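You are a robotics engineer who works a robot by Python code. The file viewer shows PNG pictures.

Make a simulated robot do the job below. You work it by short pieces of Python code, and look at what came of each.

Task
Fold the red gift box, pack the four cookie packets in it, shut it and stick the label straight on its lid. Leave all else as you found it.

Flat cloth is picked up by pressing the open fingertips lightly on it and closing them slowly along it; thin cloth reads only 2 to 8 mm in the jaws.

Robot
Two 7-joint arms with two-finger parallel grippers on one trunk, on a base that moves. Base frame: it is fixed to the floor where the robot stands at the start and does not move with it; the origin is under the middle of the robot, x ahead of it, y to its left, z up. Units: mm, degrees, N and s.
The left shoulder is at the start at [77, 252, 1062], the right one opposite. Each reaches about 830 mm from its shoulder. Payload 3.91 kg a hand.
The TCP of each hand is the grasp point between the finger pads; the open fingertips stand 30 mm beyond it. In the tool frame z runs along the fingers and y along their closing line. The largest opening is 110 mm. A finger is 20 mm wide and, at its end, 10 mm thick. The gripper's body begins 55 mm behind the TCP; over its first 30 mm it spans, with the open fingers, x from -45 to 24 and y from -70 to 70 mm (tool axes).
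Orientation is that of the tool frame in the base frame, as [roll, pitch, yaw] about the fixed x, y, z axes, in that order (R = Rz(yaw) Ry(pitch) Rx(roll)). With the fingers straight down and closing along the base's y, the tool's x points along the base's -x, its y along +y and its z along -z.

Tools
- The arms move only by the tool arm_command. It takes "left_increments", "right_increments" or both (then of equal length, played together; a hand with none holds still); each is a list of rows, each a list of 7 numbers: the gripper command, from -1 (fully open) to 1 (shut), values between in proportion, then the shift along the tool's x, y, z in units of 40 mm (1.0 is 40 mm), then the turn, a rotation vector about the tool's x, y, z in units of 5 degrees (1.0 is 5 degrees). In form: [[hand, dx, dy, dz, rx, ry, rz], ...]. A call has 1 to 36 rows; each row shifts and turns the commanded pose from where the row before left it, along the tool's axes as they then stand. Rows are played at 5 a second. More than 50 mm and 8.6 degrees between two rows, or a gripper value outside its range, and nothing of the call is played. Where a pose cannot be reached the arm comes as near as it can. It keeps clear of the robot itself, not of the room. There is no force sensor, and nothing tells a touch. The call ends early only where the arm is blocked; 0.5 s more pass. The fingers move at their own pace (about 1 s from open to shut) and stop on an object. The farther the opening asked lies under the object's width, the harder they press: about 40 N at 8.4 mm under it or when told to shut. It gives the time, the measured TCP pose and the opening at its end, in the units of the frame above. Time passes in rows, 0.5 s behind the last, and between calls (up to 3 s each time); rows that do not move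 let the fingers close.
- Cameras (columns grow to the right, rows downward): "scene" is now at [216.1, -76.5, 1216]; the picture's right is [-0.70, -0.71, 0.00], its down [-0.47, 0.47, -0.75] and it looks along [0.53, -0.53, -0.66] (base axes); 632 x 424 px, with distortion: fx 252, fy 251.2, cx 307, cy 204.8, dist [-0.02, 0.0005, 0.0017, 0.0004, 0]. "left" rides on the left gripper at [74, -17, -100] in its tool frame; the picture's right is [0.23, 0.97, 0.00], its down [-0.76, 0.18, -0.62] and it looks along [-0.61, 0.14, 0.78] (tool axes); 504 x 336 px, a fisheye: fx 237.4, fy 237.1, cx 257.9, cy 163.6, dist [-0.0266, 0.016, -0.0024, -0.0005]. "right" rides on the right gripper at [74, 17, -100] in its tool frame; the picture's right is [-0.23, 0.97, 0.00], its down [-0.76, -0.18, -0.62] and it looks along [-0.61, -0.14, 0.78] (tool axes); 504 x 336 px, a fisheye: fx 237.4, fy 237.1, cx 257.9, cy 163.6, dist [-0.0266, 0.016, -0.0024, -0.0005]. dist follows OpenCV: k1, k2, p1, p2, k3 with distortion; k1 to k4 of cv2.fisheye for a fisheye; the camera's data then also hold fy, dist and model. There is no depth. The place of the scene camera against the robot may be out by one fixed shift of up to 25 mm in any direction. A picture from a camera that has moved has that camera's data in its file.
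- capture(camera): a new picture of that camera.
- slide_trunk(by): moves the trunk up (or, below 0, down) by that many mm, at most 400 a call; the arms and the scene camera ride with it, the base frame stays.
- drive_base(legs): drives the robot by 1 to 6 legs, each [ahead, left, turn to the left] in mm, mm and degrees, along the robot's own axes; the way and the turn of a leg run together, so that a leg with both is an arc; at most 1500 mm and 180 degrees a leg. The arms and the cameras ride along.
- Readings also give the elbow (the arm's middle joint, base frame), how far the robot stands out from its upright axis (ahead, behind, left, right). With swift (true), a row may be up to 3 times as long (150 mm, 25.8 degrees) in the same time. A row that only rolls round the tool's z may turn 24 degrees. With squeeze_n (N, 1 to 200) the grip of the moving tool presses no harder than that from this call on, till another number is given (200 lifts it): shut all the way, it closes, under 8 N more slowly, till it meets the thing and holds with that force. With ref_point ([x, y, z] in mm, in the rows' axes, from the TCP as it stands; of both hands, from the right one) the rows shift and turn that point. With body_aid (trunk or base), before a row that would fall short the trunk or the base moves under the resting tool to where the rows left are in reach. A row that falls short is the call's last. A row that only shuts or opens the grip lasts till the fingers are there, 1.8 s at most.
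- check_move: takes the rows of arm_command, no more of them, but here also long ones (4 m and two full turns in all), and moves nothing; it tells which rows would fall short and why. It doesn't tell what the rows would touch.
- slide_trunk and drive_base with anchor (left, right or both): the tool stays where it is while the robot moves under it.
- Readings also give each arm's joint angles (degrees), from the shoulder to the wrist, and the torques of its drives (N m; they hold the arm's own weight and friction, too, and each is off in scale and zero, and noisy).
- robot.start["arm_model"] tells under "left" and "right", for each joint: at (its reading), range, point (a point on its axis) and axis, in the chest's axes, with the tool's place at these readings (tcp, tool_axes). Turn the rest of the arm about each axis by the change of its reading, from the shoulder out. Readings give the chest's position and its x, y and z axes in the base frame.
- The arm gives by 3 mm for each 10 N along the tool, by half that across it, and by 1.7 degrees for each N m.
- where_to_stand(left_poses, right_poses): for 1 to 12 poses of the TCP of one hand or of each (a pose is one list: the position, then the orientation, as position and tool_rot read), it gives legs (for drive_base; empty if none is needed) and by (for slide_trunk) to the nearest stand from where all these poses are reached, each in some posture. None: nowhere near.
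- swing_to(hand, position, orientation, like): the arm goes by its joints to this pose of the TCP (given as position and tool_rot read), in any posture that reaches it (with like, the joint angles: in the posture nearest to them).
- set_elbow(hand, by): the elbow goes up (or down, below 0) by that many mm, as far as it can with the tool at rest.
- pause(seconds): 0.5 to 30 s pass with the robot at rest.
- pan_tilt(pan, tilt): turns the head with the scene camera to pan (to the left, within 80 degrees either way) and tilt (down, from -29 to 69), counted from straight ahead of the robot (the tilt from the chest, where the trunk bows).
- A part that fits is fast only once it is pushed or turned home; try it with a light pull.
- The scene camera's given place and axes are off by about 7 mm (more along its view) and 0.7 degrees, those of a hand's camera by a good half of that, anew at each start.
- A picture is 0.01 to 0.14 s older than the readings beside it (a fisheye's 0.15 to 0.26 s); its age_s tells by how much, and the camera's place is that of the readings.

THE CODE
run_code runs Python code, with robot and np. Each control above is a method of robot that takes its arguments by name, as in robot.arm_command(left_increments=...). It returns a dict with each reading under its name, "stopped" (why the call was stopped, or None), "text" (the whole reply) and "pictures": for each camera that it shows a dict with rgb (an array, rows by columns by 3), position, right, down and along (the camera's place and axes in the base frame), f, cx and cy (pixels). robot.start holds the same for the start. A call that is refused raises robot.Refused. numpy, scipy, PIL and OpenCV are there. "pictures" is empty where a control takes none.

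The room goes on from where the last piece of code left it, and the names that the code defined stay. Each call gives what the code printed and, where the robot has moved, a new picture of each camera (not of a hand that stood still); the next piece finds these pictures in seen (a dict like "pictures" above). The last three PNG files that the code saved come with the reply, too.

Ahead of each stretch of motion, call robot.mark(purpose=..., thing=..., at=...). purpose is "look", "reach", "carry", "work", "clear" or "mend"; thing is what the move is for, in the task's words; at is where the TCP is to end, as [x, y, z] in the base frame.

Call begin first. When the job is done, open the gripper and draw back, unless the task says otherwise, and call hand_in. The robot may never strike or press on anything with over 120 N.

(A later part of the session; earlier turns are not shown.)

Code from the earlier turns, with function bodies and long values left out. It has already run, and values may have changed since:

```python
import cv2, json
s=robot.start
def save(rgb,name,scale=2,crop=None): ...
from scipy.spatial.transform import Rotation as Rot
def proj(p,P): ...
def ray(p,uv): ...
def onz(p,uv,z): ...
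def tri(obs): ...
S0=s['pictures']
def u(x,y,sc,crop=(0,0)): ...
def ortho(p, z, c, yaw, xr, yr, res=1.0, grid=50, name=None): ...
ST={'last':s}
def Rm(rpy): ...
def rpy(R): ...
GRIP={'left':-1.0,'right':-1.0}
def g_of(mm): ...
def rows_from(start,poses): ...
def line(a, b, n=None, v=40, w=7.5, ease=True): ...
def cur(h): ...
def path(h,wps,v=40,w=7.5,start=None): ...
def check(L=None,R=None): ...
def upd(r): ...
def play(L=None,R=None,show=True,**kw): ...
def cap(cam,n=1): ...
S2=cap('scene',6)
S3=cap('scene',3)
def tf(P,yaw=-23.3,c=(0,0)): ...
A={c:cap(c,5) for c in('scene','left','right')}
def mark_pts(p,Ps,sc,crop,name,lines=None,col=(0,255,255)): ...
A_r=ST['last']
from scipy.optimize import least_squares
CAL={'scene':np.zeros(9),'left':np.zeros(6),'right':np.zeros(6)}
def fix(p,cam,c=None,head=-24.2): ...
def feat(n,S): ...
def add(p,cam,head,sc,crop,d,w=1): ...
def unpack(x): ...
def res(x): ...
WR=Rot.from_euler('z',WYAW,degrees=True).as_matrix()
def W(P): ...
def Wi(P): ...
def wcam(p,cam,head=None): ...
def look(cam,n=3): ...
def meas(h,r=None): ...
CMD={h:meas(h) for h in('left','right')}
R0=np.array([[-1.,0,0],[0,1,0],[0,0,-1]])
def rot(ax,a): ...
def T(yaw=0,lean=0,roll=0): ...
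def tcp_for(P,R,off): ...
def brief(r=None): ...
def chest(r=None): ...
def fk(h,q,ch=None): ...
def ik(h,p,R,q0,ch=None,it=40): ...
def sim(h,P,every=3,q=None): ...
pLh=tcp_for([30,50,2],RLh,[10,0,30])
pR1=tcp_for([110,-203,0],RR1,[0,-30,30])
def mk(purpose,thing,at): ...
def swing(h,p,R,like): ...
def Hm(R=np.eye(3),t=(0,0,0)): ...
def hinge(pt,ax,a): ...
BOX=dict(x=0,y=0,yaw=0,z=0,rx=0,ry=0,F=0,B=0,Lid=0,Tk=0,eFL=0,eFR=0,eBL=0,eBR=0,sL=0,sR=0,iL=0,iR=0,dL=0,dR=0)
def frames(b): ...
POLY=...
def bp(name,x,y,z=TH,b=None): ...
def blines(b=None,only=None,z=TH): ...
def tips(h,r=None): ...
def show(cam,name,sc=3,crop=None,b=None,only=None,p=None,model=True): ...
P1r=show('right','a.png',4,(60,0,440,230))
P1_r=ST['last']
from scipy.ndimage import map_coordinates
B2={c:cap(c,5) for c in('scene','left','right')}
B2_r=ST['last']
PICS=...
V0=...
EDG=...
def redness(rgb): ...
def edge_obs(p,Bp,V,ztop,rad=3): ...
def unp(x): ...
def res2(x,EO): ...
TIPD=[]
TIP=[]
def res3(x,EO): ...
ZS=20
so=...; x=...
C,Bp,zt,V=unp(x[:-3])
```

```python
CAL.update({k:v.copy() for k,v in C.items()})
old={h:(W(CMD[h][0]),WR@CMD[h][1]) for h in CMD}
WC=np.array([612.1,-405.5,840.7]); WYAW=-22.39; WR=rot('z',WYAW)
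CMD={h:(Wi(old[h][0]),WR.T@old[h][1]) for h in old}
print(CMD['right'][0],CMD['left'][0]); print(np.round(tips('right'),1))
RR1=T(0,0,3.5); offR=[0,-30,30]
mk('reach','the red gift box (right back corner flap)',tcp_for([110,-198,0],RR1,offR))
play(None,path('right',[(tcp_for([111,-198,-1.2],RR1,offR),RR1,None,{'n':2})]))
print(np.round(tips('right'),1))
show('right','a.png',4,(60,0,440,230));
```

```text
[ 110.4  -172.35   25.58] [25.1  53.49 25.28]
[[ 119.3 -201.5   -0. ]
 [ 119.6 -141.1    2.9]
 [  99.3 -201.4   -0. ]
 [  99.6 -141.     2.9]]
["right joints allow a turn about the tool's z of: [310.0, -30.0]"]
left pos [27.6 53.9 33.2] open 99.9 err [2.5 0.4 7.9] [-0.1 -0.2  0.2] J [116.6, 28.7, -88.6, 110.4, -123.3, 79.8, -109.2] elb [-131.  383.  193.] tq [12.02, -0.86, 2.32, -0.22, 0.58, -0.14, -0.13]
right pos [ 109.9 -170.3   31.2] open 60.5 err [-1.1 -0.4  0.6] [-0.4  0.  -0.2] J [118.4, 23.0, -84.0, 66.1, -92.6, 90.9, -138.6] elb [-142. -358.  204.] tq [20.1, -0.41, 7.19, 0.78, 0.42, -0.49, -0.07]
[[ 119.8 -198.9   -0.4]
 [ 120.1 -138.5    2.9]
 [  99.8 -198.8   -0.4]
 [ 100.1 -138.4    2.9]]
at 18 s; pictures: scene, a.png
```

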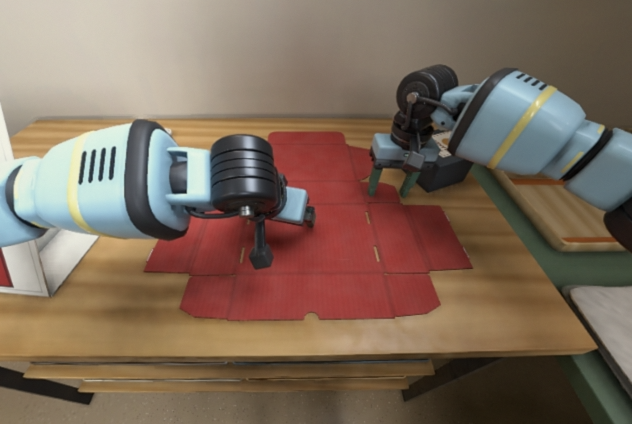

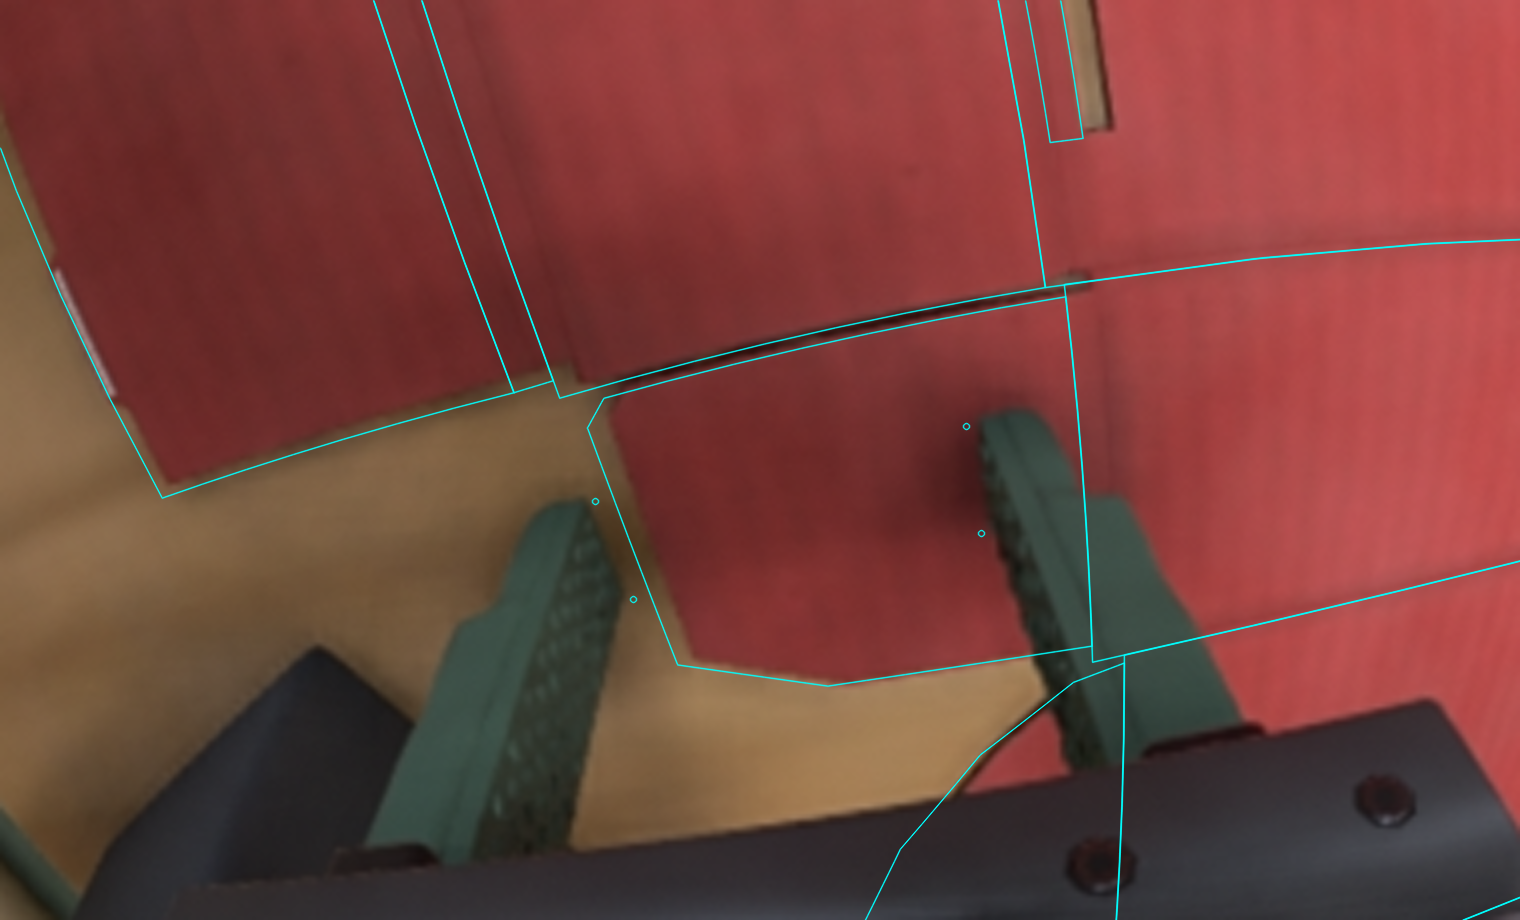

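```python
TH=2.1
for n,g in(('L',1),('R',-1)):
    f=lambda P:[(x,g*y) for x,y in P]
    e=[(82,120),(82,192),(85,195.3),(134.6,195.4),(147.6,169.8),(150.6,120)]
    POLY['eB'+n]=f(e); POLY['eF'+n]=f([(-x,y) for x,y in e]); POLY['i'+n]=f([(-76.8,204),(-73.6,275.4),(73.6,275.4),(76.8,204)])
    POLY['d'+n]=f([(156,113.5),(158,124),(172,144),(196,164),(222,177),(281,177),(303.8,113.5)])
POLY['F']=[(-80,-120),(-152.6,-120),(-152.6,-11),(-144.5,-8),(-141.5,0),(-144.5,8),(-152.6,11),(-152.6,120),(-80,120)]
POLY['Tk']=[(310,-107.6),(361,-107.6),(373,-103),(377.7,-92),(377.7,92),(373,103),(361,107.6),(310,107.6)]
POLY['Lid']=[(154,-113.5),(310,-113.5),(310,113.5),(154,113.5)]
def box_edges(p,b,rad,only=None,step=6):
    M=frames(b); im=p['rgb'].astype(float)+4; out=[]
    for n,P in POLY.items():
        if only and n not in only: continue
        P=np.array(P,float); cen=P.mean(0)
        for i in range(len(P)):
            a,c=P[i],P[(i+1)%len(P)]; Ln=np.linalg.norm(c-a)
            if Ln<18: continue
            d=(c-a)/Ln; no=np.array([-d[1],d[0]]); no*=np.sign(no@((a+c)/2-cen))
            for t in np.arange(4,Ln-3,step):
                q=a+d*t; X0=(M[n]@[q[0],q[1],0,1])[:3]; X1=(M[n]@[q[0],q[1],TH,1])[:3]
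                u0,u1,ud,un=proj(p,[X0,X1,X0+M[n][:3,:2]@d,X0+M[n][:3,:2]@no*3])
                if not(rad+3<u0[0]<im.shape[1]-rad-4 and rad+3<u0[1]<im.shape[0]-rad-4): continue
                tt=(ud-u0)/np.linalg.norm(ud-u0); nn=np.array([-tt[1],tt[0]]); nn*=np.sign(nn@(un-u0)+1e-9)
                z=TH if (u1-u0)@nn>0 else 0; uu=u1 if z else u0
                ss=np.arange(-rad-2,rad+2.01,0.25); xy=uu+ss[:,None]*nn
                col=np.stack([map_coordinates(im[...,k],[xy[:,1],xy[:,0]],order=1) for k in range(3)],1)
                ci,co=col[:4].mean(0),col[-4:].mean(0)
                if not(np.log(ci[0]/ci[1])>0.62 and 0.03<np.log(co[0]/co[1])<0.52 and np.log(co[1]/co[2])>0.05 and co[0]>55): continue
                f=col[:,1]; mid=(ci[1]+co[1])/2; k=np.where((f[:-1]<mid)&(f[1:]>=mid))[0]
                if len(k)!=1 or co[1]-ci[1]<12: continue
                k=k[0]; s_=ss[k]+0.25*(mid-f[k])/(f[k+1]-f[k]); out.append((n,np.array([q[0],q[1],z,1.]),uu+s_*nn,nn))
    return out
def fit(pics,keys,b=None,rads=(7,4,2.5),only=None,pts=(),prior=None):
    b=dict(b or BOX); b0=dict(b)
    for rad in rads:
        EO=[box_edges(p,b,rad,only) if rad else [] for p in pics]
        def f(x):
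            bb=dict(b); bb.update(zip(keys,x)); M=frames(bb); o=[]
            for p,E in zip(pics,EO):
                if E: o.append(((proj(p,[(M[n]@q)[:3] for n,q,_,_ in E])-np.array([e[2] for e in E]))*np.array([e[3] for e in E])).sum(1)/0.5)
            for p,n,q,uv in pts: o.append((proj(p,(M[n]@np.array([q[0],q[1],q[2] if len(q)>2 else TH/2,1.]))[:3])[0]-uv)/0.3)
            o.append([(x[i]-b0[k])/((prior or {}).get(k,20)) for i,k in enumerate(keys)]); return np.concatenate(o)
        so=least_squares(f,[b[k] for k in keys],loss='soft_l1'); b.update(zip(keys,so.x))
    sd=np.sqrt(np.diag(np.linalg.inv(so.jac.T@so.jac)))
    print({k:(round(float(b[k]),1),round(float(e),1)) for k,e in zip(keys,sd)},[len(E) for E in EO],'rms %.2f'%(np.sqrt(np.mean(so.fun**2))*.5))
    return b
for c in('right','left','scene'): fit([look(c)],['x','y','yaw'])
print(ST['last']['robot x, y, heading'],B2_r['robot x, y, heading'],P1_r['robot x, y, heading'],ST['last']['chest position'],B2_r['chest position'],P1_r['chest position'])
for p in(P1r,wcam(B2['right'],'right')): 
    if p is not P1r: fit([p],['x','y','yaw'])
```

```text
{'x': (-0.8, 0.3), 'y': (3.5, 0.1), 'yaw': (-0.1, 0.1)} [72] rms 0.91
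{'x': (1.0, 0.4), 'y': (-1.5, 0.1), 'yaw': (0.1, 0.1)} [95] rms 1.10
{'x': (0.1, 0.1), 'y': (-0.3, 0.1), 'yaw': (0.1, 0.0)} [220] rms 0.50
[127.2, -198.0, -24.2] [127.1, -198.0, -24.2] [127.2, -198.0, -24.2] [183.6, -224.5, 1077.3] [183.0, -222.1, 1076.7] [184.2, -224.2, 1076.8]
{'x': (0.2, 0.3), 'y': (0.1, 0.2), 'yaw': (-0.1, 0.1)} [72] rms 0.87
at 18 s; pictures: none, as the robot has not moved
```

```python
N={c:cap(c,5) for c in('scene','left','right')}
def shift(a,b,box):
    x0,y0,x1,y1=box; A_=cv2.cvtColor(a,cv2.COLOR_RGB2GRAY).astype(np.float32); B_=cv2.cvtColor(b,cv2.COLOR_RGB2GRAY).astype(np.float32)
    M=np.array([[1,0,x0],[0,1,y0]],np.float32)
    cc,M=cv2.findTransformECC(A_[y0:y1,x0:x1].copy(),B_,M,cv2.MOTION_TRANSLATION,(3,100,1e-6),None,1); return np.round([M[0,2]-x0,M[1,2]-y0],2)
print('scene bg',shift(B2['scene']['rgb'],N['scene']['rgb'],(400,240,500,330)),'r fingers',shift(B2['scene']['rgb'],N['scene']['rgb'],(398,170,420,198)),'r wrist',shift(B2['scene']['rgb'],N['scene']['rgb'],(395,60,460,130)),'l',shift(B2['scene']['rgb'],N['scene']['rgb'],(240,180,320,270)))
print('right',shift(B2['right']['rgb'],N['right']['rgb'],(310,15,360,85)),shift(B2['right']['rgb'],N['right']['rgb'],(70,50,150,130)),shift(B2['right']['rgb'],N['right']['rgb'],(222,140,290,180)))
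print('left',shift(B2['left']['rgb'],N['left']['rgb'],(395,20,450,80)))
for c in N: print(c,Wi(B2[c]['position']),Wi(N[c]['position']),B2[c]['along'],N[c]['along'])
print(B2_r['text']); print(ST['last']['text'])
```

```text
scene bg [0.33 0.24] r fingers [-0.61 -0.6 ] r wrist [-0.47 -0.49] l [-0.11 -0.18]
right [-0.66  0.04] [-0.28  0.28] [-0.51  0.08]
left [0.06 0.03]
scene [-283.33   -0.35  372.6 ] [-282.49   -0.54  372.3 ] [ 0.65 -0.29 -0.71] [ 0.64 -0.29 -0.71]
left [-88.8  68.   83.1] [-87.83  67.75  83.2 ] [ 0.82 -0.44 -0.37] [ 0.82 -0.44 -0.37]
right [  37.04 -159.73  132.1 ] [  35.99 -156.92  132.6 ] [ 0.52 -0.33 -0.79] [ 0.52 -0.33 -0.79]
clock: 17.3
left_position: [658.1, -366.2, 873.9]
left_tool_rot: [-179.9, 30.3, 142.6]
left_opening: 99.9
left_joint angles: [116.5, 28.7, -88.6, 110.3, -123.4, 79.7, -109.2]
left_joint torques: [11.72, -0.17, 3.16, 0.8, 0.92, -0.19, -0.07]
left_elbow: [637.1, -1.8, 1033.9]
right_position: [647.5, -606.9, 872.1]
right_tool_rot: [177.2, 0.0, 157.4]
right_opening: 60.5
right_joint angles: [118.4, 23.1, -84.1, 66.1, -92.8, 90.9, -138.8]
right_joint torques: [16.24, -0.81, 4.66, 0.42, 0.5, -0.91, 0.07]
right_elbow: [343.1, -684.3, 1046.8]
left joints allow a turn about the tool's z of: [70.0, -320.0]
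right joints allow a turn about the tool's z of: [310.0, -30.0]
trunk travel left (down, up): [-326.0, 188.0]
robot x, y, heading: [127.1, -198.0, -24.2]
stands out: [690.0, 312.0, 445.0, 427.0]
chest position: [183.0, -222.1, 1076.7]
chest axes: [[0.7745, -0.3468, -0.529], [0.4086, 0.9127, -0.0001], [0.4828, -0.216, 0.8486]]
head pan, tilt: [0.0, 45.1]
clock: 18.1
left_position: [658.1, -366.2, 873.9]
left_tool_rot: [-180.0, 30.2, 142.6]
left_opening: 99.9
left_joint angles: [116.6, 28.7, -88.6, 110.4, -123.3, 79.8, -109.2]
left_joint torques: [12.02, -0.86, 2.32, -0.22, 0.58, -0.14, -0.13]
left_elbow: [637.1, -1.8, 1033.9]
right_position: [648.9, -604.8, 871.9]
right_tool_rot: [176.9, 0.0, 157.4]
right_opening: 60.5
right_joint angles: [118.4, 23.0, -84.0, 66.1, -92.6, 90.9, -138.6]
right_joint torques: [20.1, -0.41, 7.19, 0.78, 0.42, -0.49, -0.07]
right_elbow: [344.7, -682.8, 1044.9]
right joints allow a turn about the tool's z of: [310.0, -30.0]
trunk travel left (down, up): [-326.0, 188.0]
robot x, y, heading: [127.2, -198.0, -24.2]
stands out: [691.0, 312.0, 445.0, 426.0]
chest position: [183.6, -224.5, 1077.3]
chest axes: [[0.7742, -0.3466, -0.5297], [0.4086, 0.9127, 0.0], [0.4834, -0.2164, 0.8482]]
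head pan, tilt: [0.0, 45.1]
at 18 s; pictures: none, as the robot has not moved
```

```python
mk('work','the red gift box (right back corner flap)',tcp_for([111,-191.5,-0.6],RR1,offR))
play(None,path('right',[(tcp_for([111,-191.5,-0.6],RR1,offR),RR1,None,{'n':2})]))
print(np.round(tips('right'),1))
N2={c:cap(c,3) for c in('left','right')}
print('right',shift(N['right']['rgb'],N2['right']['rgb'],(310,15,360,85)),'left',shift(N['left']['rgb'],N2['left']['rgb'],(395,20,450,80)))
p=wcam(N2['right'],'right'); b=fit([p],['x','y','yaw']); show('right','a.png',6,(140,70,370,200),b=b,p=p);
```

```text
["right joints allow a turn about the tool's z of: [310.0, -30.0]"]
left pos [27.6 53.8 33.2] open 99.9 err [2.5 0.3 7.9] [-0.1 -0.2  0.2] J [116.6, 28.7, -88.6, 110.4, -123.2, 79.8, -109.2] elb [-131.  383.  193.] tq [11.94, -0.47, 3.0, 0.41, 0.6, -0.45, -0.14]
right pos [ 110.4 -165.6   31.5] open 60.2 err [-0.6 -2.2  0.3] [-0.4  0.  -0.3] J [118.4, 22.2, -83.9, 65.5, -92.6, 90.8, -138.3] elb [-140. -357.  209.] tq [21.37, -2.14, 7.07, 0.72, 0.61, -0.64, -0.11]
[[ 120.3 -194.1   -0.1]
 [ 120.6 -134.     3.2]
 [ 100.3 -194.    -0.1]
 [ 100.6 -133.9    3.2]]
right [-3.43 -0.77] left [-0.03 -0.02]
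{'x': (0.4, 0.3), 'y': (2.0, 0.1), 'yaw': (-0.0, 0.1)} [71] rms 0.79
at 19 s; pictures: scene, right, a.png
```

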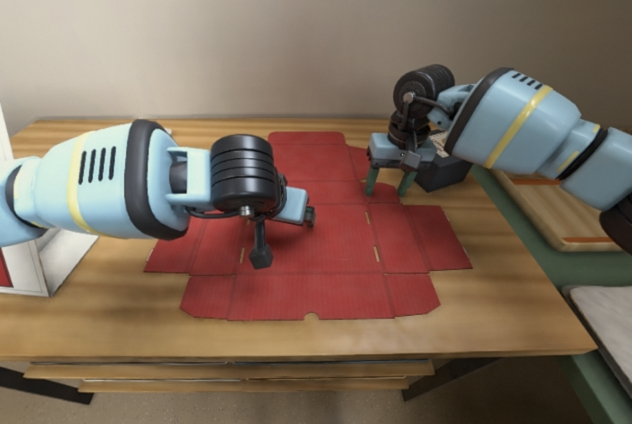

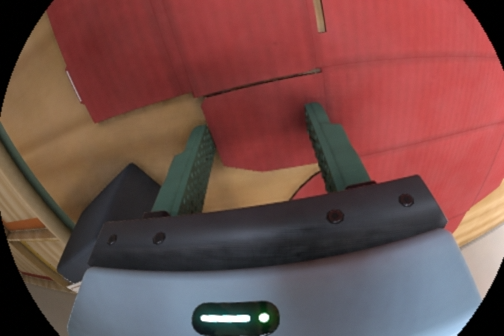

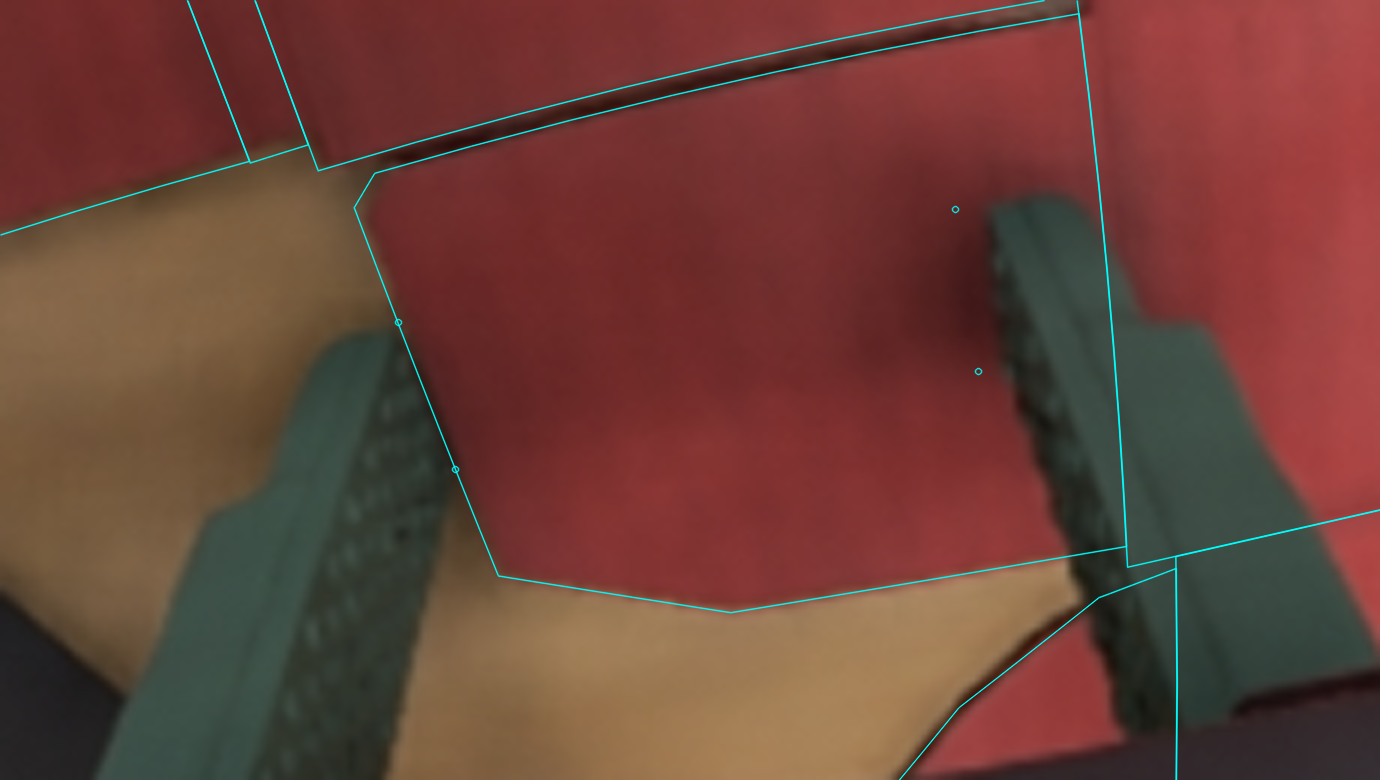

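```python
def at(P,R,off,g): return (tcp_for(P,R,off),R,g)
g=GRIP['right']; yh=-118.5; rr=71.5
Rr=[at([111,-190,-0.5],RR1,offR,g)]+[at([111,yh-rr*np.cos(np.radians(a)),-0.3+ (rr+1.5)*np.sin(np.radians(a))],RR1,offR,g) for a in(3,8,15,24,34,45,56,66,75)]
Rv=T(0,0,0)
Rr+=[at([111,-126,63],RR1,offR,g),at([111,-116,55],Rv,offR,g),at([111,-109,50],Rv,offR,g),at([111,-109,50],Rv,offR,g),at([111,-130,50],Rv,offR,g),at([111,-150,50],Rv,offR,g)]
c=check(None,Rr)['text']; print(c)
mk('work','the red gift box (fold the right back corner flap up)',Rr[-1][0])
if c.startswith('every'): play(None,Rr)
BOX['eBR']=80
show('right','a.png',4,(60,0,440,230),model=False); show('left','b.png',6,(0,90,170,260),model=False);
```

```text
every row is in reach
["right joints allow a turn about the tool's z of: [300.0, -30.0]"]
left pos [27.8 53.8 33.2] open 99.9 err [2.7 0.3 7.9] [-0.1 -0.2  0.3] J [116.6, 28.7, -88.6, 110.3, -123.3, 79.9, -109.1] elb [-131.  383.  193.] tq [11.32, -0.2, 3.11, 0.77, 0.62, -0.24, -0.2]
right pos [ 110.1 -119.7   79.6] open 59.9 err [-0.9  0.3 -0.4] [-0.  -0.   0.1] J [123.4, 14.8, -83.8, 61.2, -91.9, 96.5, -135.5] elb [-125. -314.  236.] tq [21.74, 0.01, 6.56, 0.22, -0.08, -0.13, -0.03]
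at 23 s; pictures: scene, right, a.png, b.png
```

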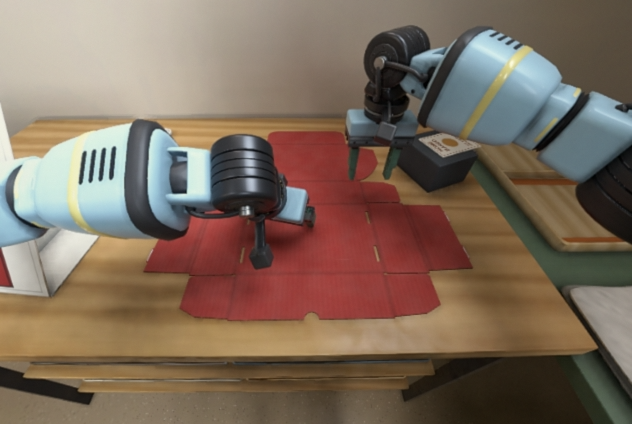

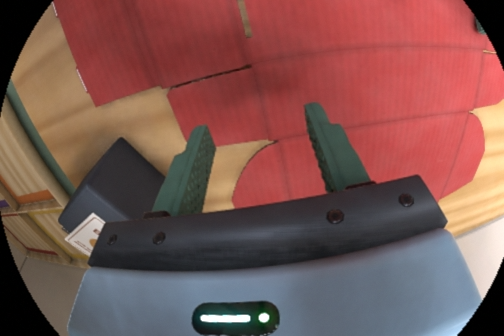

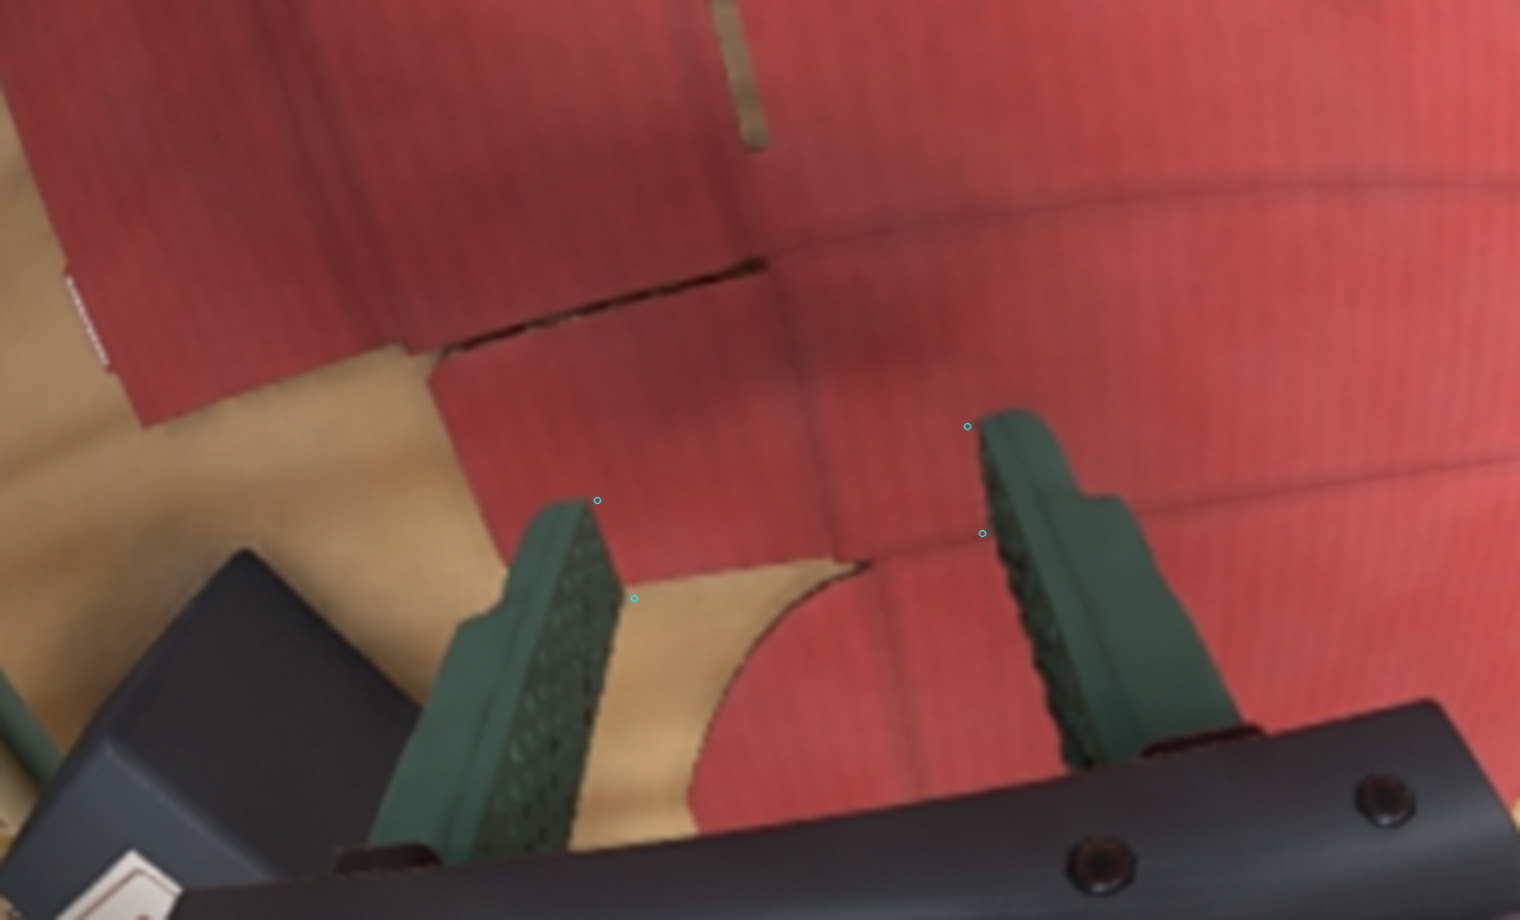

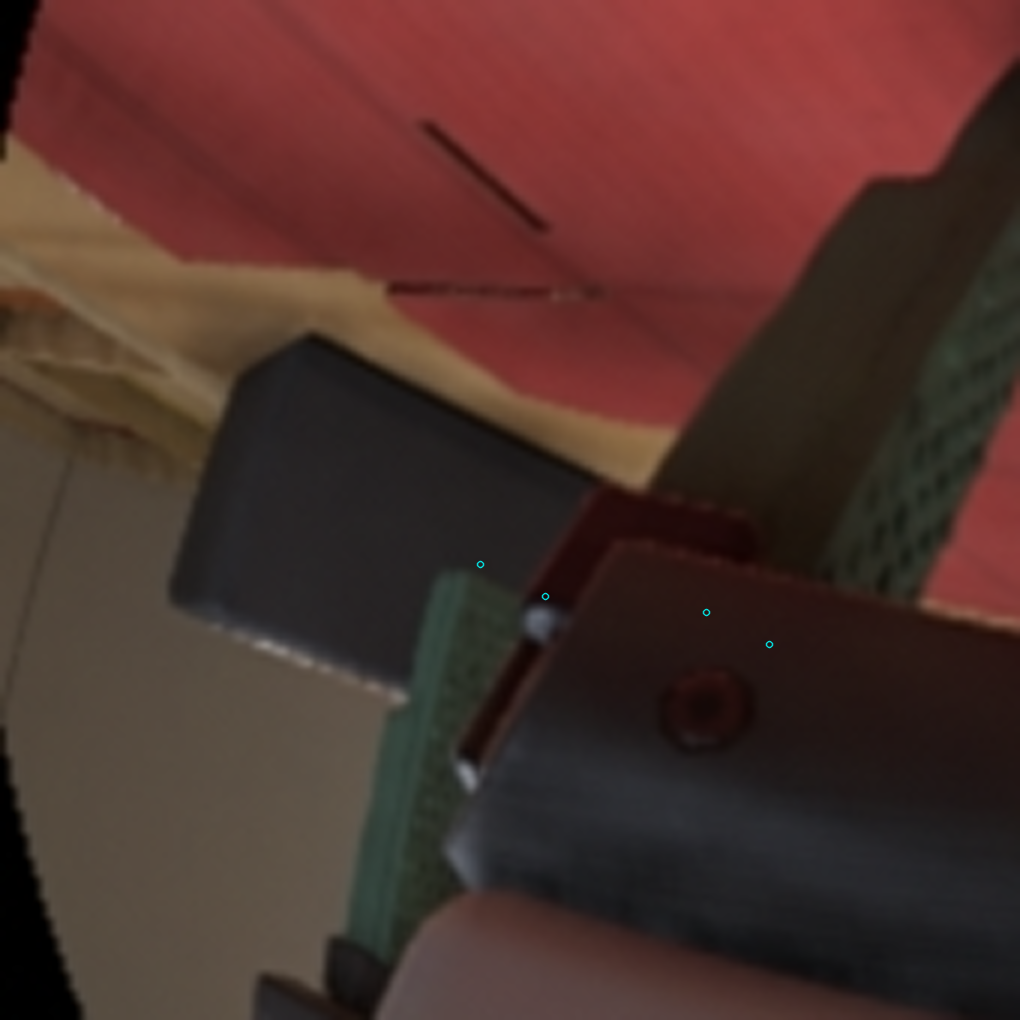

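```python
BOX['eBR']=0
print('left',shift(N2['left']['rgb'],cap('left',3)['rgb'],(395,20,450,80)))
fit([look('right')],['x','y','yaw','eBR'])
g=GRIP['right']
Rr=path('right',[at([111,-199,14],RR1,offR,g)+({'n':3},),at([111,-198,2],RR1,offR,g),at([111,-197,-0.7],RR1,offR,g),at([111,-193,-0.7],RR1,offR,g),at([111,-189.5,-0.7],RR1,offR,g)])
mk('mend','the red gift box (right back corner flap)',Rr[-1][0])
play(None,Rr); print(np.round(tips('right'),1))
N3={c:cap(c,3) for c in('left','right')}
print('right',shift(N2['right']['rgb'],N3['right']['rgb'],(300,15,350,85)),'left',shift(N2['left']['rgb'],N3['left']['rgb'],(395,20,450,80)))
p=wcam(N3['right'],'right'); b=fit([p],['x','y','yaw']); show('right','a.png',6,(140,70,370,200),b=b,p=p,model=False);
```

```text
left [-0.16  0.13]
{'x': (-0.6, 0.1), 'y': (2.3, 0.2), 'yaw': (-0.2, 0.0), 'eBR': (1.0, 0.4)} [103] rms 0.63
["right joints allow a turn about the tool's z of: [310.0, -30.0]"]
left pos [27.8 53.8 33.2] open 99.9 err [2.7 0.3 7.9] [-0.1 -0.2  0.3] J [116.5, 28.7, -88.6, 110.3, -123.3, 79.8, -109.1] elb [-131.  383.  193.] tq [11.66, -1.28, 2.72, 0.37, 0.75, -0.39, -0.14]
right pos [ 111.  -164.3   31.3] open 60.7 err [ 0.  -2.9  0.2] [-0.8  0.2 -0.3] J [118.4, 21.7, -83.8, 64.8, -92.9, 91.3, -138.5] elb [-136. -353.  209.] tq [21.55, -3.36, 7.26, 1.32, 0.83, -1.03, -0.04]
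[[ 120.8 -193.2   -0.1]
 [ 121.1 -132.6    2.7]
 [ 100.8 -193.1   -0.1]
 [ 101.1 -132.5    2.8]]
right [ 2.56 -0.54] left [ 0.09 -0.02]
{'x': (1.3, 0.3), 'y': (2.3, 0.2), 'yaw': (0.0, 0.1)} [70] rms 0.85
at 25 s; pictures: scene, right, a.png
```

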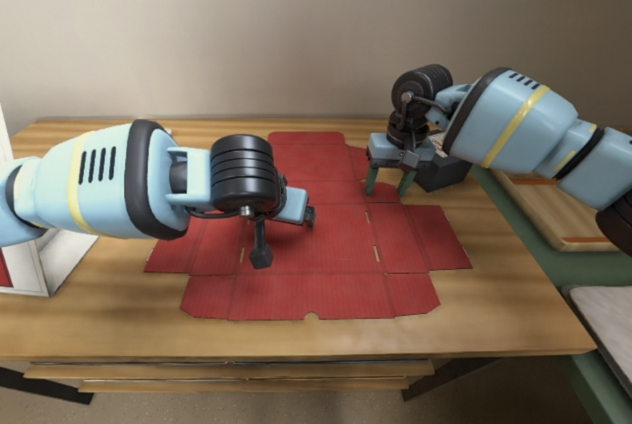

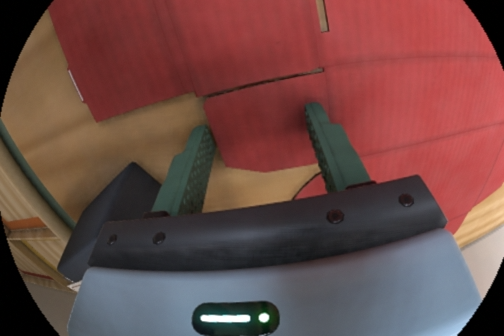

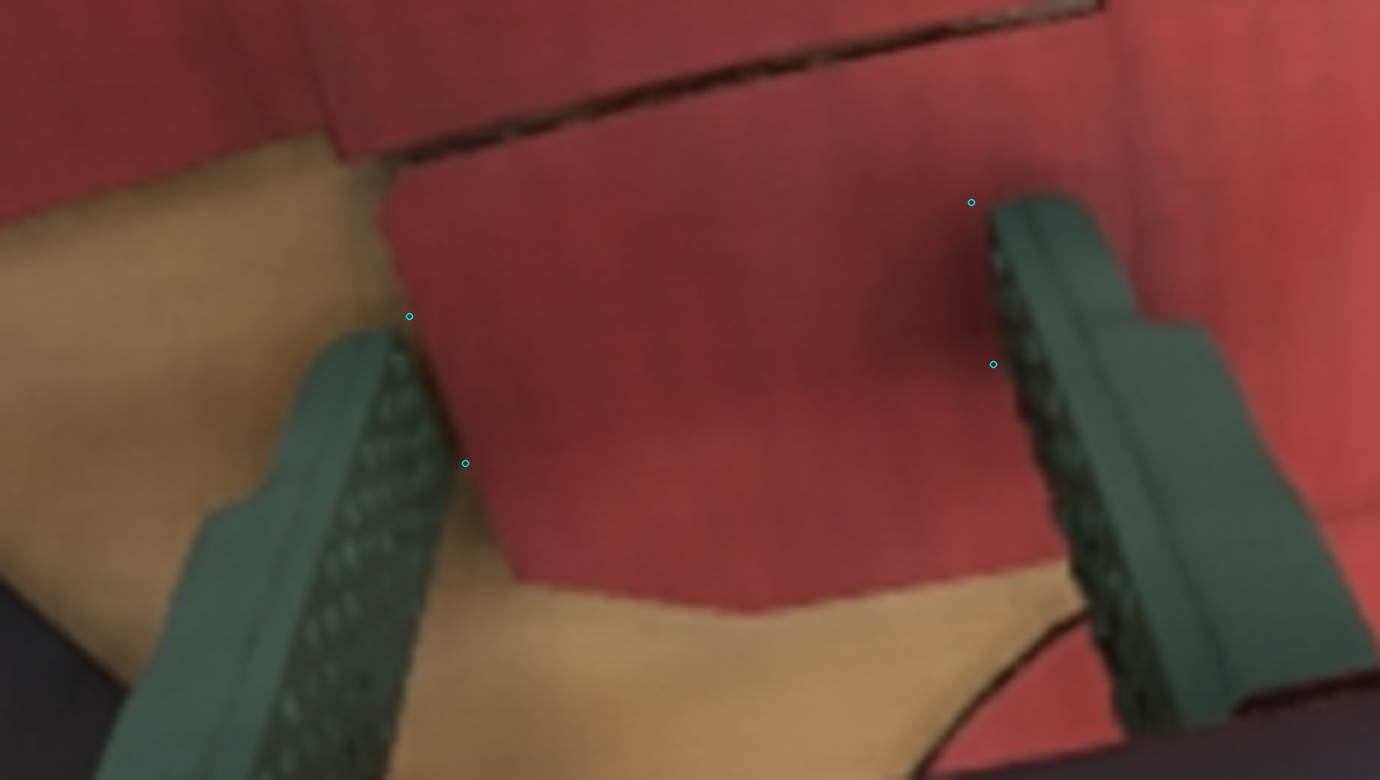

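```python
def cam_in_tool(h):
    Ms=[];ps=[]
    for pic,r in((S0[h],s),(A[h],A_r),(B2[h],B2_r)):
        p,R=np.array(r[h+'_position']),Rm(r[h+'_tool_rot']); M=np.stack([pic['right'],pic['down'],pic['along']],1)
        ps.append(R.T@(pic['position']-p)); Ms.append(R.T@M)
    print(h,np.round(ps,1).tolist()); return Rot.from_matrix(Ms).mean().as_matrix()
MOUNT={'left':(np.array([74,-17,-100.]),cam_in_tool('left')),'right':(np.array([74,17,-100.]),cam_in_tool('right'))}
def true_mount(h):
    p,M=MOUNT[h]; q=fix(dict(position=p,right=M[:,0],down=M[:,1],along=M[:,2]),h); return q['position'],np.stack([q['right'],q['down'],q['along']],1)
def tool_from_cam(p,h):
    mp,mM=true_mount(h); R=np.stack([p['right'],p['down'],p['along']],1)@mM.T; return p['position']-R@mp,R
for nm,pic,o,cm in(('B2',B2,60.5,-200.5),('N',N,60.5,-198),('N2',N2,60.2,-191.5),('N3',N3,60.7,-189.5)):
    p=wcam(pic['right'],'right'); b=fit([p],['x','y','z'],rads=(7,4,2.5,2.5)); t,R=tool_from_cam(p,'right'); pad=t+R@[0,-o/2,30]
    print(nm,'cmd',cm,'pad by cam pose',pad,'rel. to blank',pad-[b['x'],b['y'],b['z']],'roll',rpy(R@R0.T))
print(fk('right',ST['last']['right_joint angles'])[0],meas('right')[0])
```

```text
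left [[73.9, -16.1, -99.5], [73.5, -16.2, -101.6], [75.0, -16.7, -101.6]]
right [[73.9, 17.6, -99.4], [71.9, 16.5, -100.7], [72.5, 17.6, -100.0]]
{'x': (-0.1, 0.1), 'y': (-0.2, 0.2), 'z': (-0.2, 0.2)} [71] rms 0.78
B2 cmd -200.5 pad by cam pose [ 111.04 -201.16    0.13] rel. to blank [ 111.13 -201.      0.34] roll [ 2.7  -0.09 -0.28]
{'x': (-1.8, 0.1), 'y': (4.1, 0.1), 'z': (1.3, 0.2)} [72] rms 0.79
N cmd -198 pad by cam pose [ 109.94 -197.36    0.3 ] rel. to blank [ 111.69 -201.42   -1.02] roll [ 3.06 -0.03 -0.15]
{'x': (-0.1, 0.1), 'y': (2.4, 0.2), 'z': (0.7, 0.2)} [72] rms 0.81
N2 cmd -191.5 pad by cam pose [ 112.13 -191.35    0.41] rel. to blank [ 112.28 -193.74   -0.28] roll [ 3.28 -0.07 -0.09]
{'x': (1.1, 0.1), 'y': (2.5, 0.2), 'z': (0.4, 0.2)} [71] rms 0.91
N3 cmd -189.5 pad by cam pose [ 112.89 -192.02    0.77] rel. to blank [ 111.82 -194.54    0.4 ] roll [ 2.69  0.2  -0.16]
[ 111.38 -165.19   32.85] [ 111.05 -164.29   31.3 ]
at 25 s; pictures: none, as the robot has not moved
```

```python
play(None,[at([111,-188,0.3],RR1,offR,g)]); print(np.round(tips('right'),1))
N4={c:cap(c,3) for c in('left','right')}
print('right',shift(N2['right']['rgb'],N4['right']['rgb'],(300,15,350,85)),'left',shift(N2['left']['rgb'],N4['left']['rgb'],(395,20,450,80)))
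p=wcam(N4['right'],'right'); show('right','a.png',6,(140,70,370,200),p=p,model=False);
```

```text
["right joints allow a turn about the tool's z of: [310.0, -30.0]"]
left pos [27.8 54.  33.3] open 99.9 err [2.7 0.5 8. ] [-0.1 -0.2  0.3] J [116.6, 28.8, -88.5, 110.4, -123.2, 79.9, -109.1] elb [-131.  383.  193.] tq [11.57, -0.63, 3.21, 0.17, 0.73, -0.58, -0.21]
right pos [ 111.9 -163.4   30.5] open 61.2 err [ 0.9 -3.5 -1.6] [-0.9  0.2 -0.3] J [118.4, 21.4, -83.9, 64.5, -93.0, 91.4, -138.5] elb [-137. -352.  205.] tq [21.75, -4.38, 8.21, 1.69, 1.23, -1.24, -0.11]
[[ 121.6 -192.7   -0.9]
 [ 121.9 -131.5    1.9]
 [ 101.6 -192.6   -0.8]
 [ 101.9 -131.4    2. ]]
right [-1.6  -0.31] left [-0.05 -0.08]
at 25 s; pictures: scene, a.png
```

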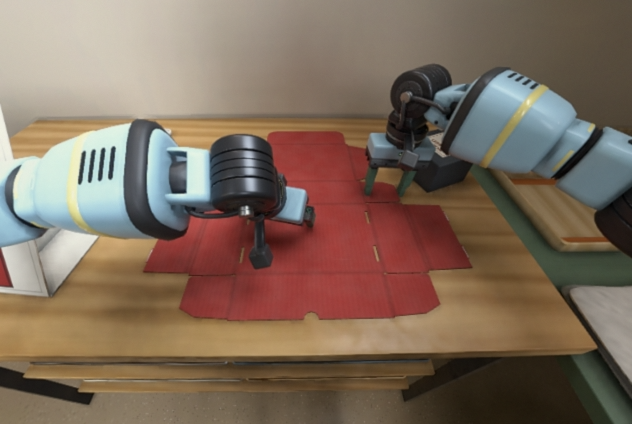

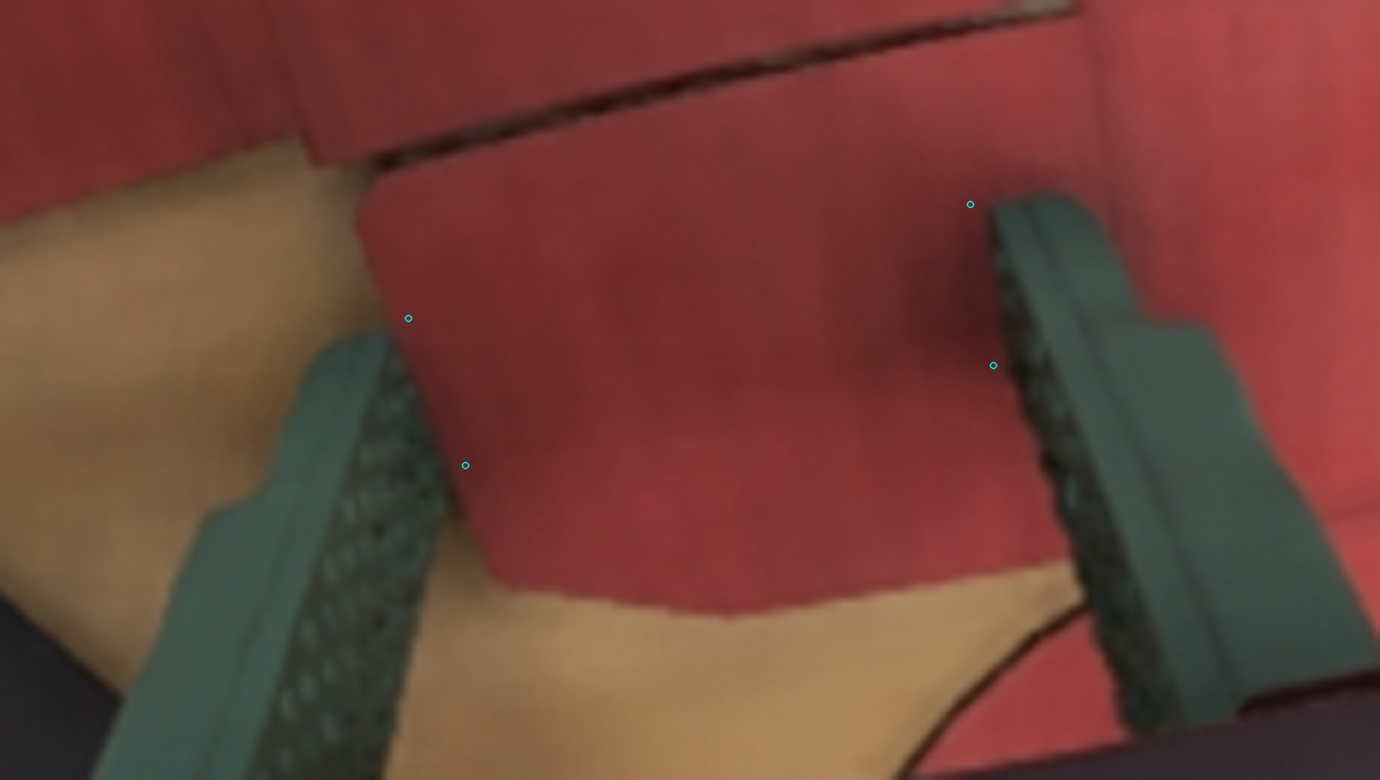

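```python
yh=-117.5; rr=70.5
Rr=[at([111,yh-rr*np.cos(np.radians(a)),0.3+(rr+3)*np.sin(np.radians(a))],RR1,offR,g) for a in(2,5,10)]
mk('work','the red gift box (fold the right back corner flap up)',Rr[-1][0])
play(None,Rr); print(np.round(tips('right'),1))
p=look('right'); b=fit([p],['x','y','eBR']); show('right','a.png',6,(140,70,370,200),p=p,model=False);
```

```text
["right joints allow a turn about the tool's z of: [310.0, -30.0]"]
left pos [27.9 54.1 33.2] open 100.0 err [2.8 0.6 7.9] [-0.1 -0.3  0.5] J [116.6, 28.7, -88.5, 110.3, -123.3, 79.9, -109.0] elb [-131.  383.  193.] tq [12.01, -0.69, 2.55, 0.02, 0.7, -0.5, -0.17]
right pos [ 113.  -162.7   42.4] open 60.9 err [ 2.  -3.9 -2.4] [-0.8  0.1 -0.2] J [119.4, 21.4, -83.4, 64.5, -92.5, 92.3, -138.6] elb [-137. -350.  214.] tq [21.48, -3.5, 7.72, 1.89, 1.2, -0.6, 0.0]
[[ 122.8 -191.8   11. ]
 [ 123.1 -130.9   13.9]
 [ 102.8 -191.7   11. ]
 [ 103.1 -130.9   13.9]]
{'x': (2.7, 0.2), 'y': (-0.4, 0.2), 'eBR': (8.5, 0.4)} [73] rms 1.22
at 26 s; pictures: scene, right, a.png
```

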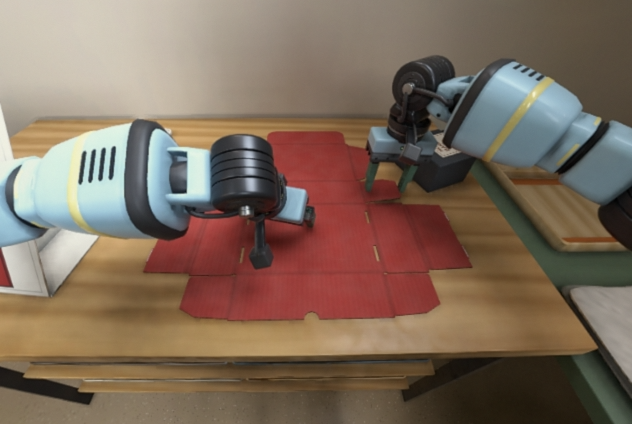

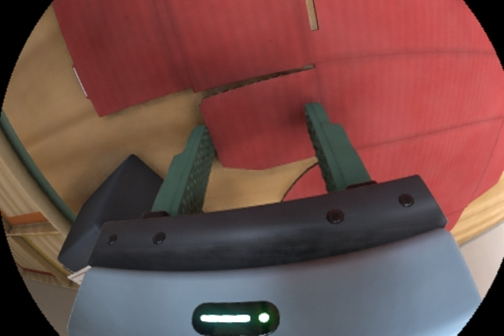

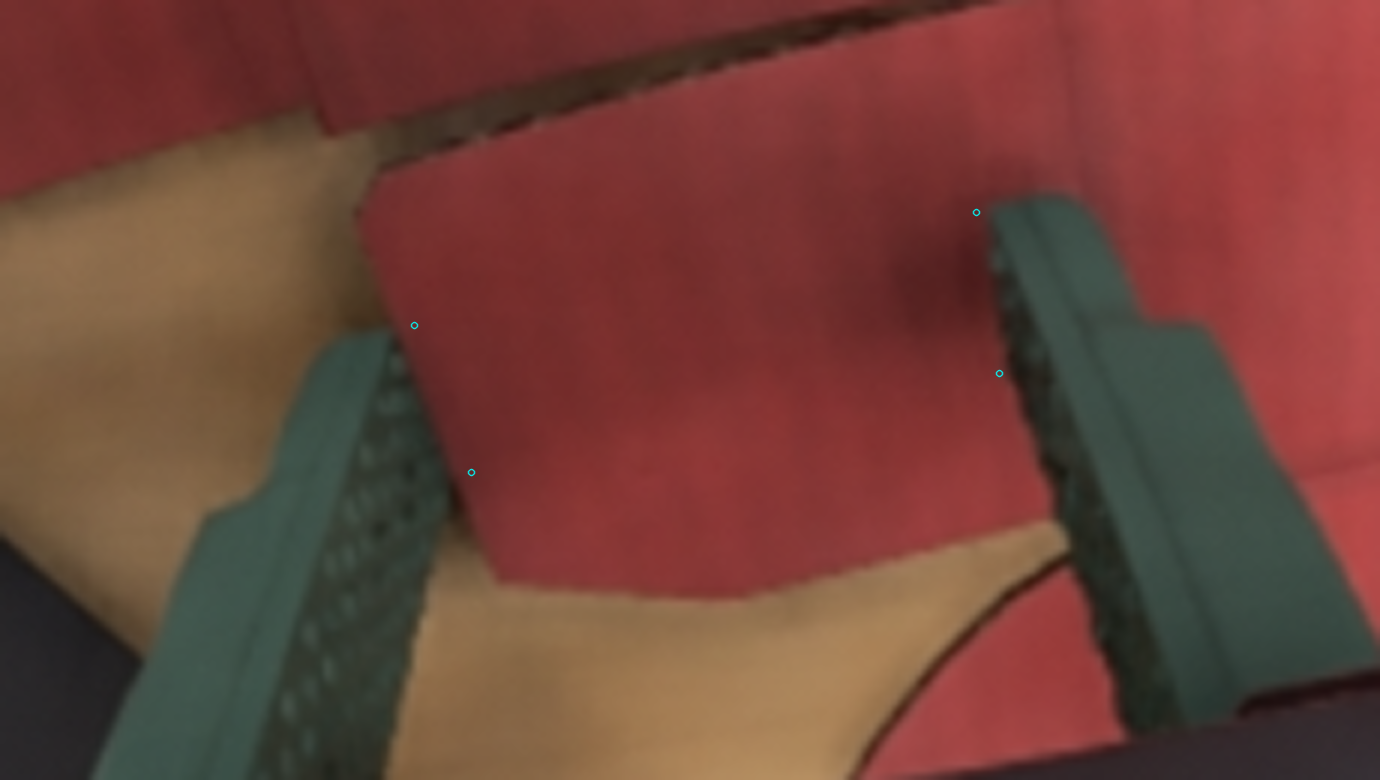

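```python
Rr=[at([111,yh-rr*np.cos(np.radians(a)),0.3+(rr+1.5)*np.sin(np.radians(a))],RR1,offR,g) for a in(17,26,36,46,56,66,75)]
Rr+=[at([111,-125,63],RR1,offR,g),at([111,-115,55],Rv,offR,g),at([111,-108,50],Rv,offR,g),at([111,-108,50],Rv,offR,g),at([111,-128,50],Rv,offR,g),at([111,-148,50],Rv,offR,g)]
mk('work','the red gift box (fold the right back corner flap up)',Rr[-1][0])
play(None,Rr)
BOX['eBR']=70
show('right','a.png',4,(60,0,440,230),model=False); show('left','b.png',6,(0,90,170,260),model=False);
```

```text
["right joints allow a turn about the tool's z of: [300.0, -30.0]"]
left pos [27.9 54.1 33.2] open 100.0 err [2.8 0.6 7.9] [-0.1 -0.3  0.5] J [116.6, 28.7, -88.6, 110.3, -123.3, 79.9, -109.0] elb [-131.  383.  193.] tq [11.17, -1.48, 2.91, 0.05, 0.57, -0.32, -0.17]
right pos [ 111.7 -117.8   78.5] open 60.3 err [ 0.7  0.2 -1.5] [ 0.1 -0.  -0.1] J [123.3, 14.3, -83.5, 60.4, -92.2, 96.4, -135.6] elb [-127. -310.  234.] tq [21.66, -0.7, 6.67, -0.23, 0.08, 0.04, -0.02]
at 29 s; pictures: scene, right, a.png, b.png
```

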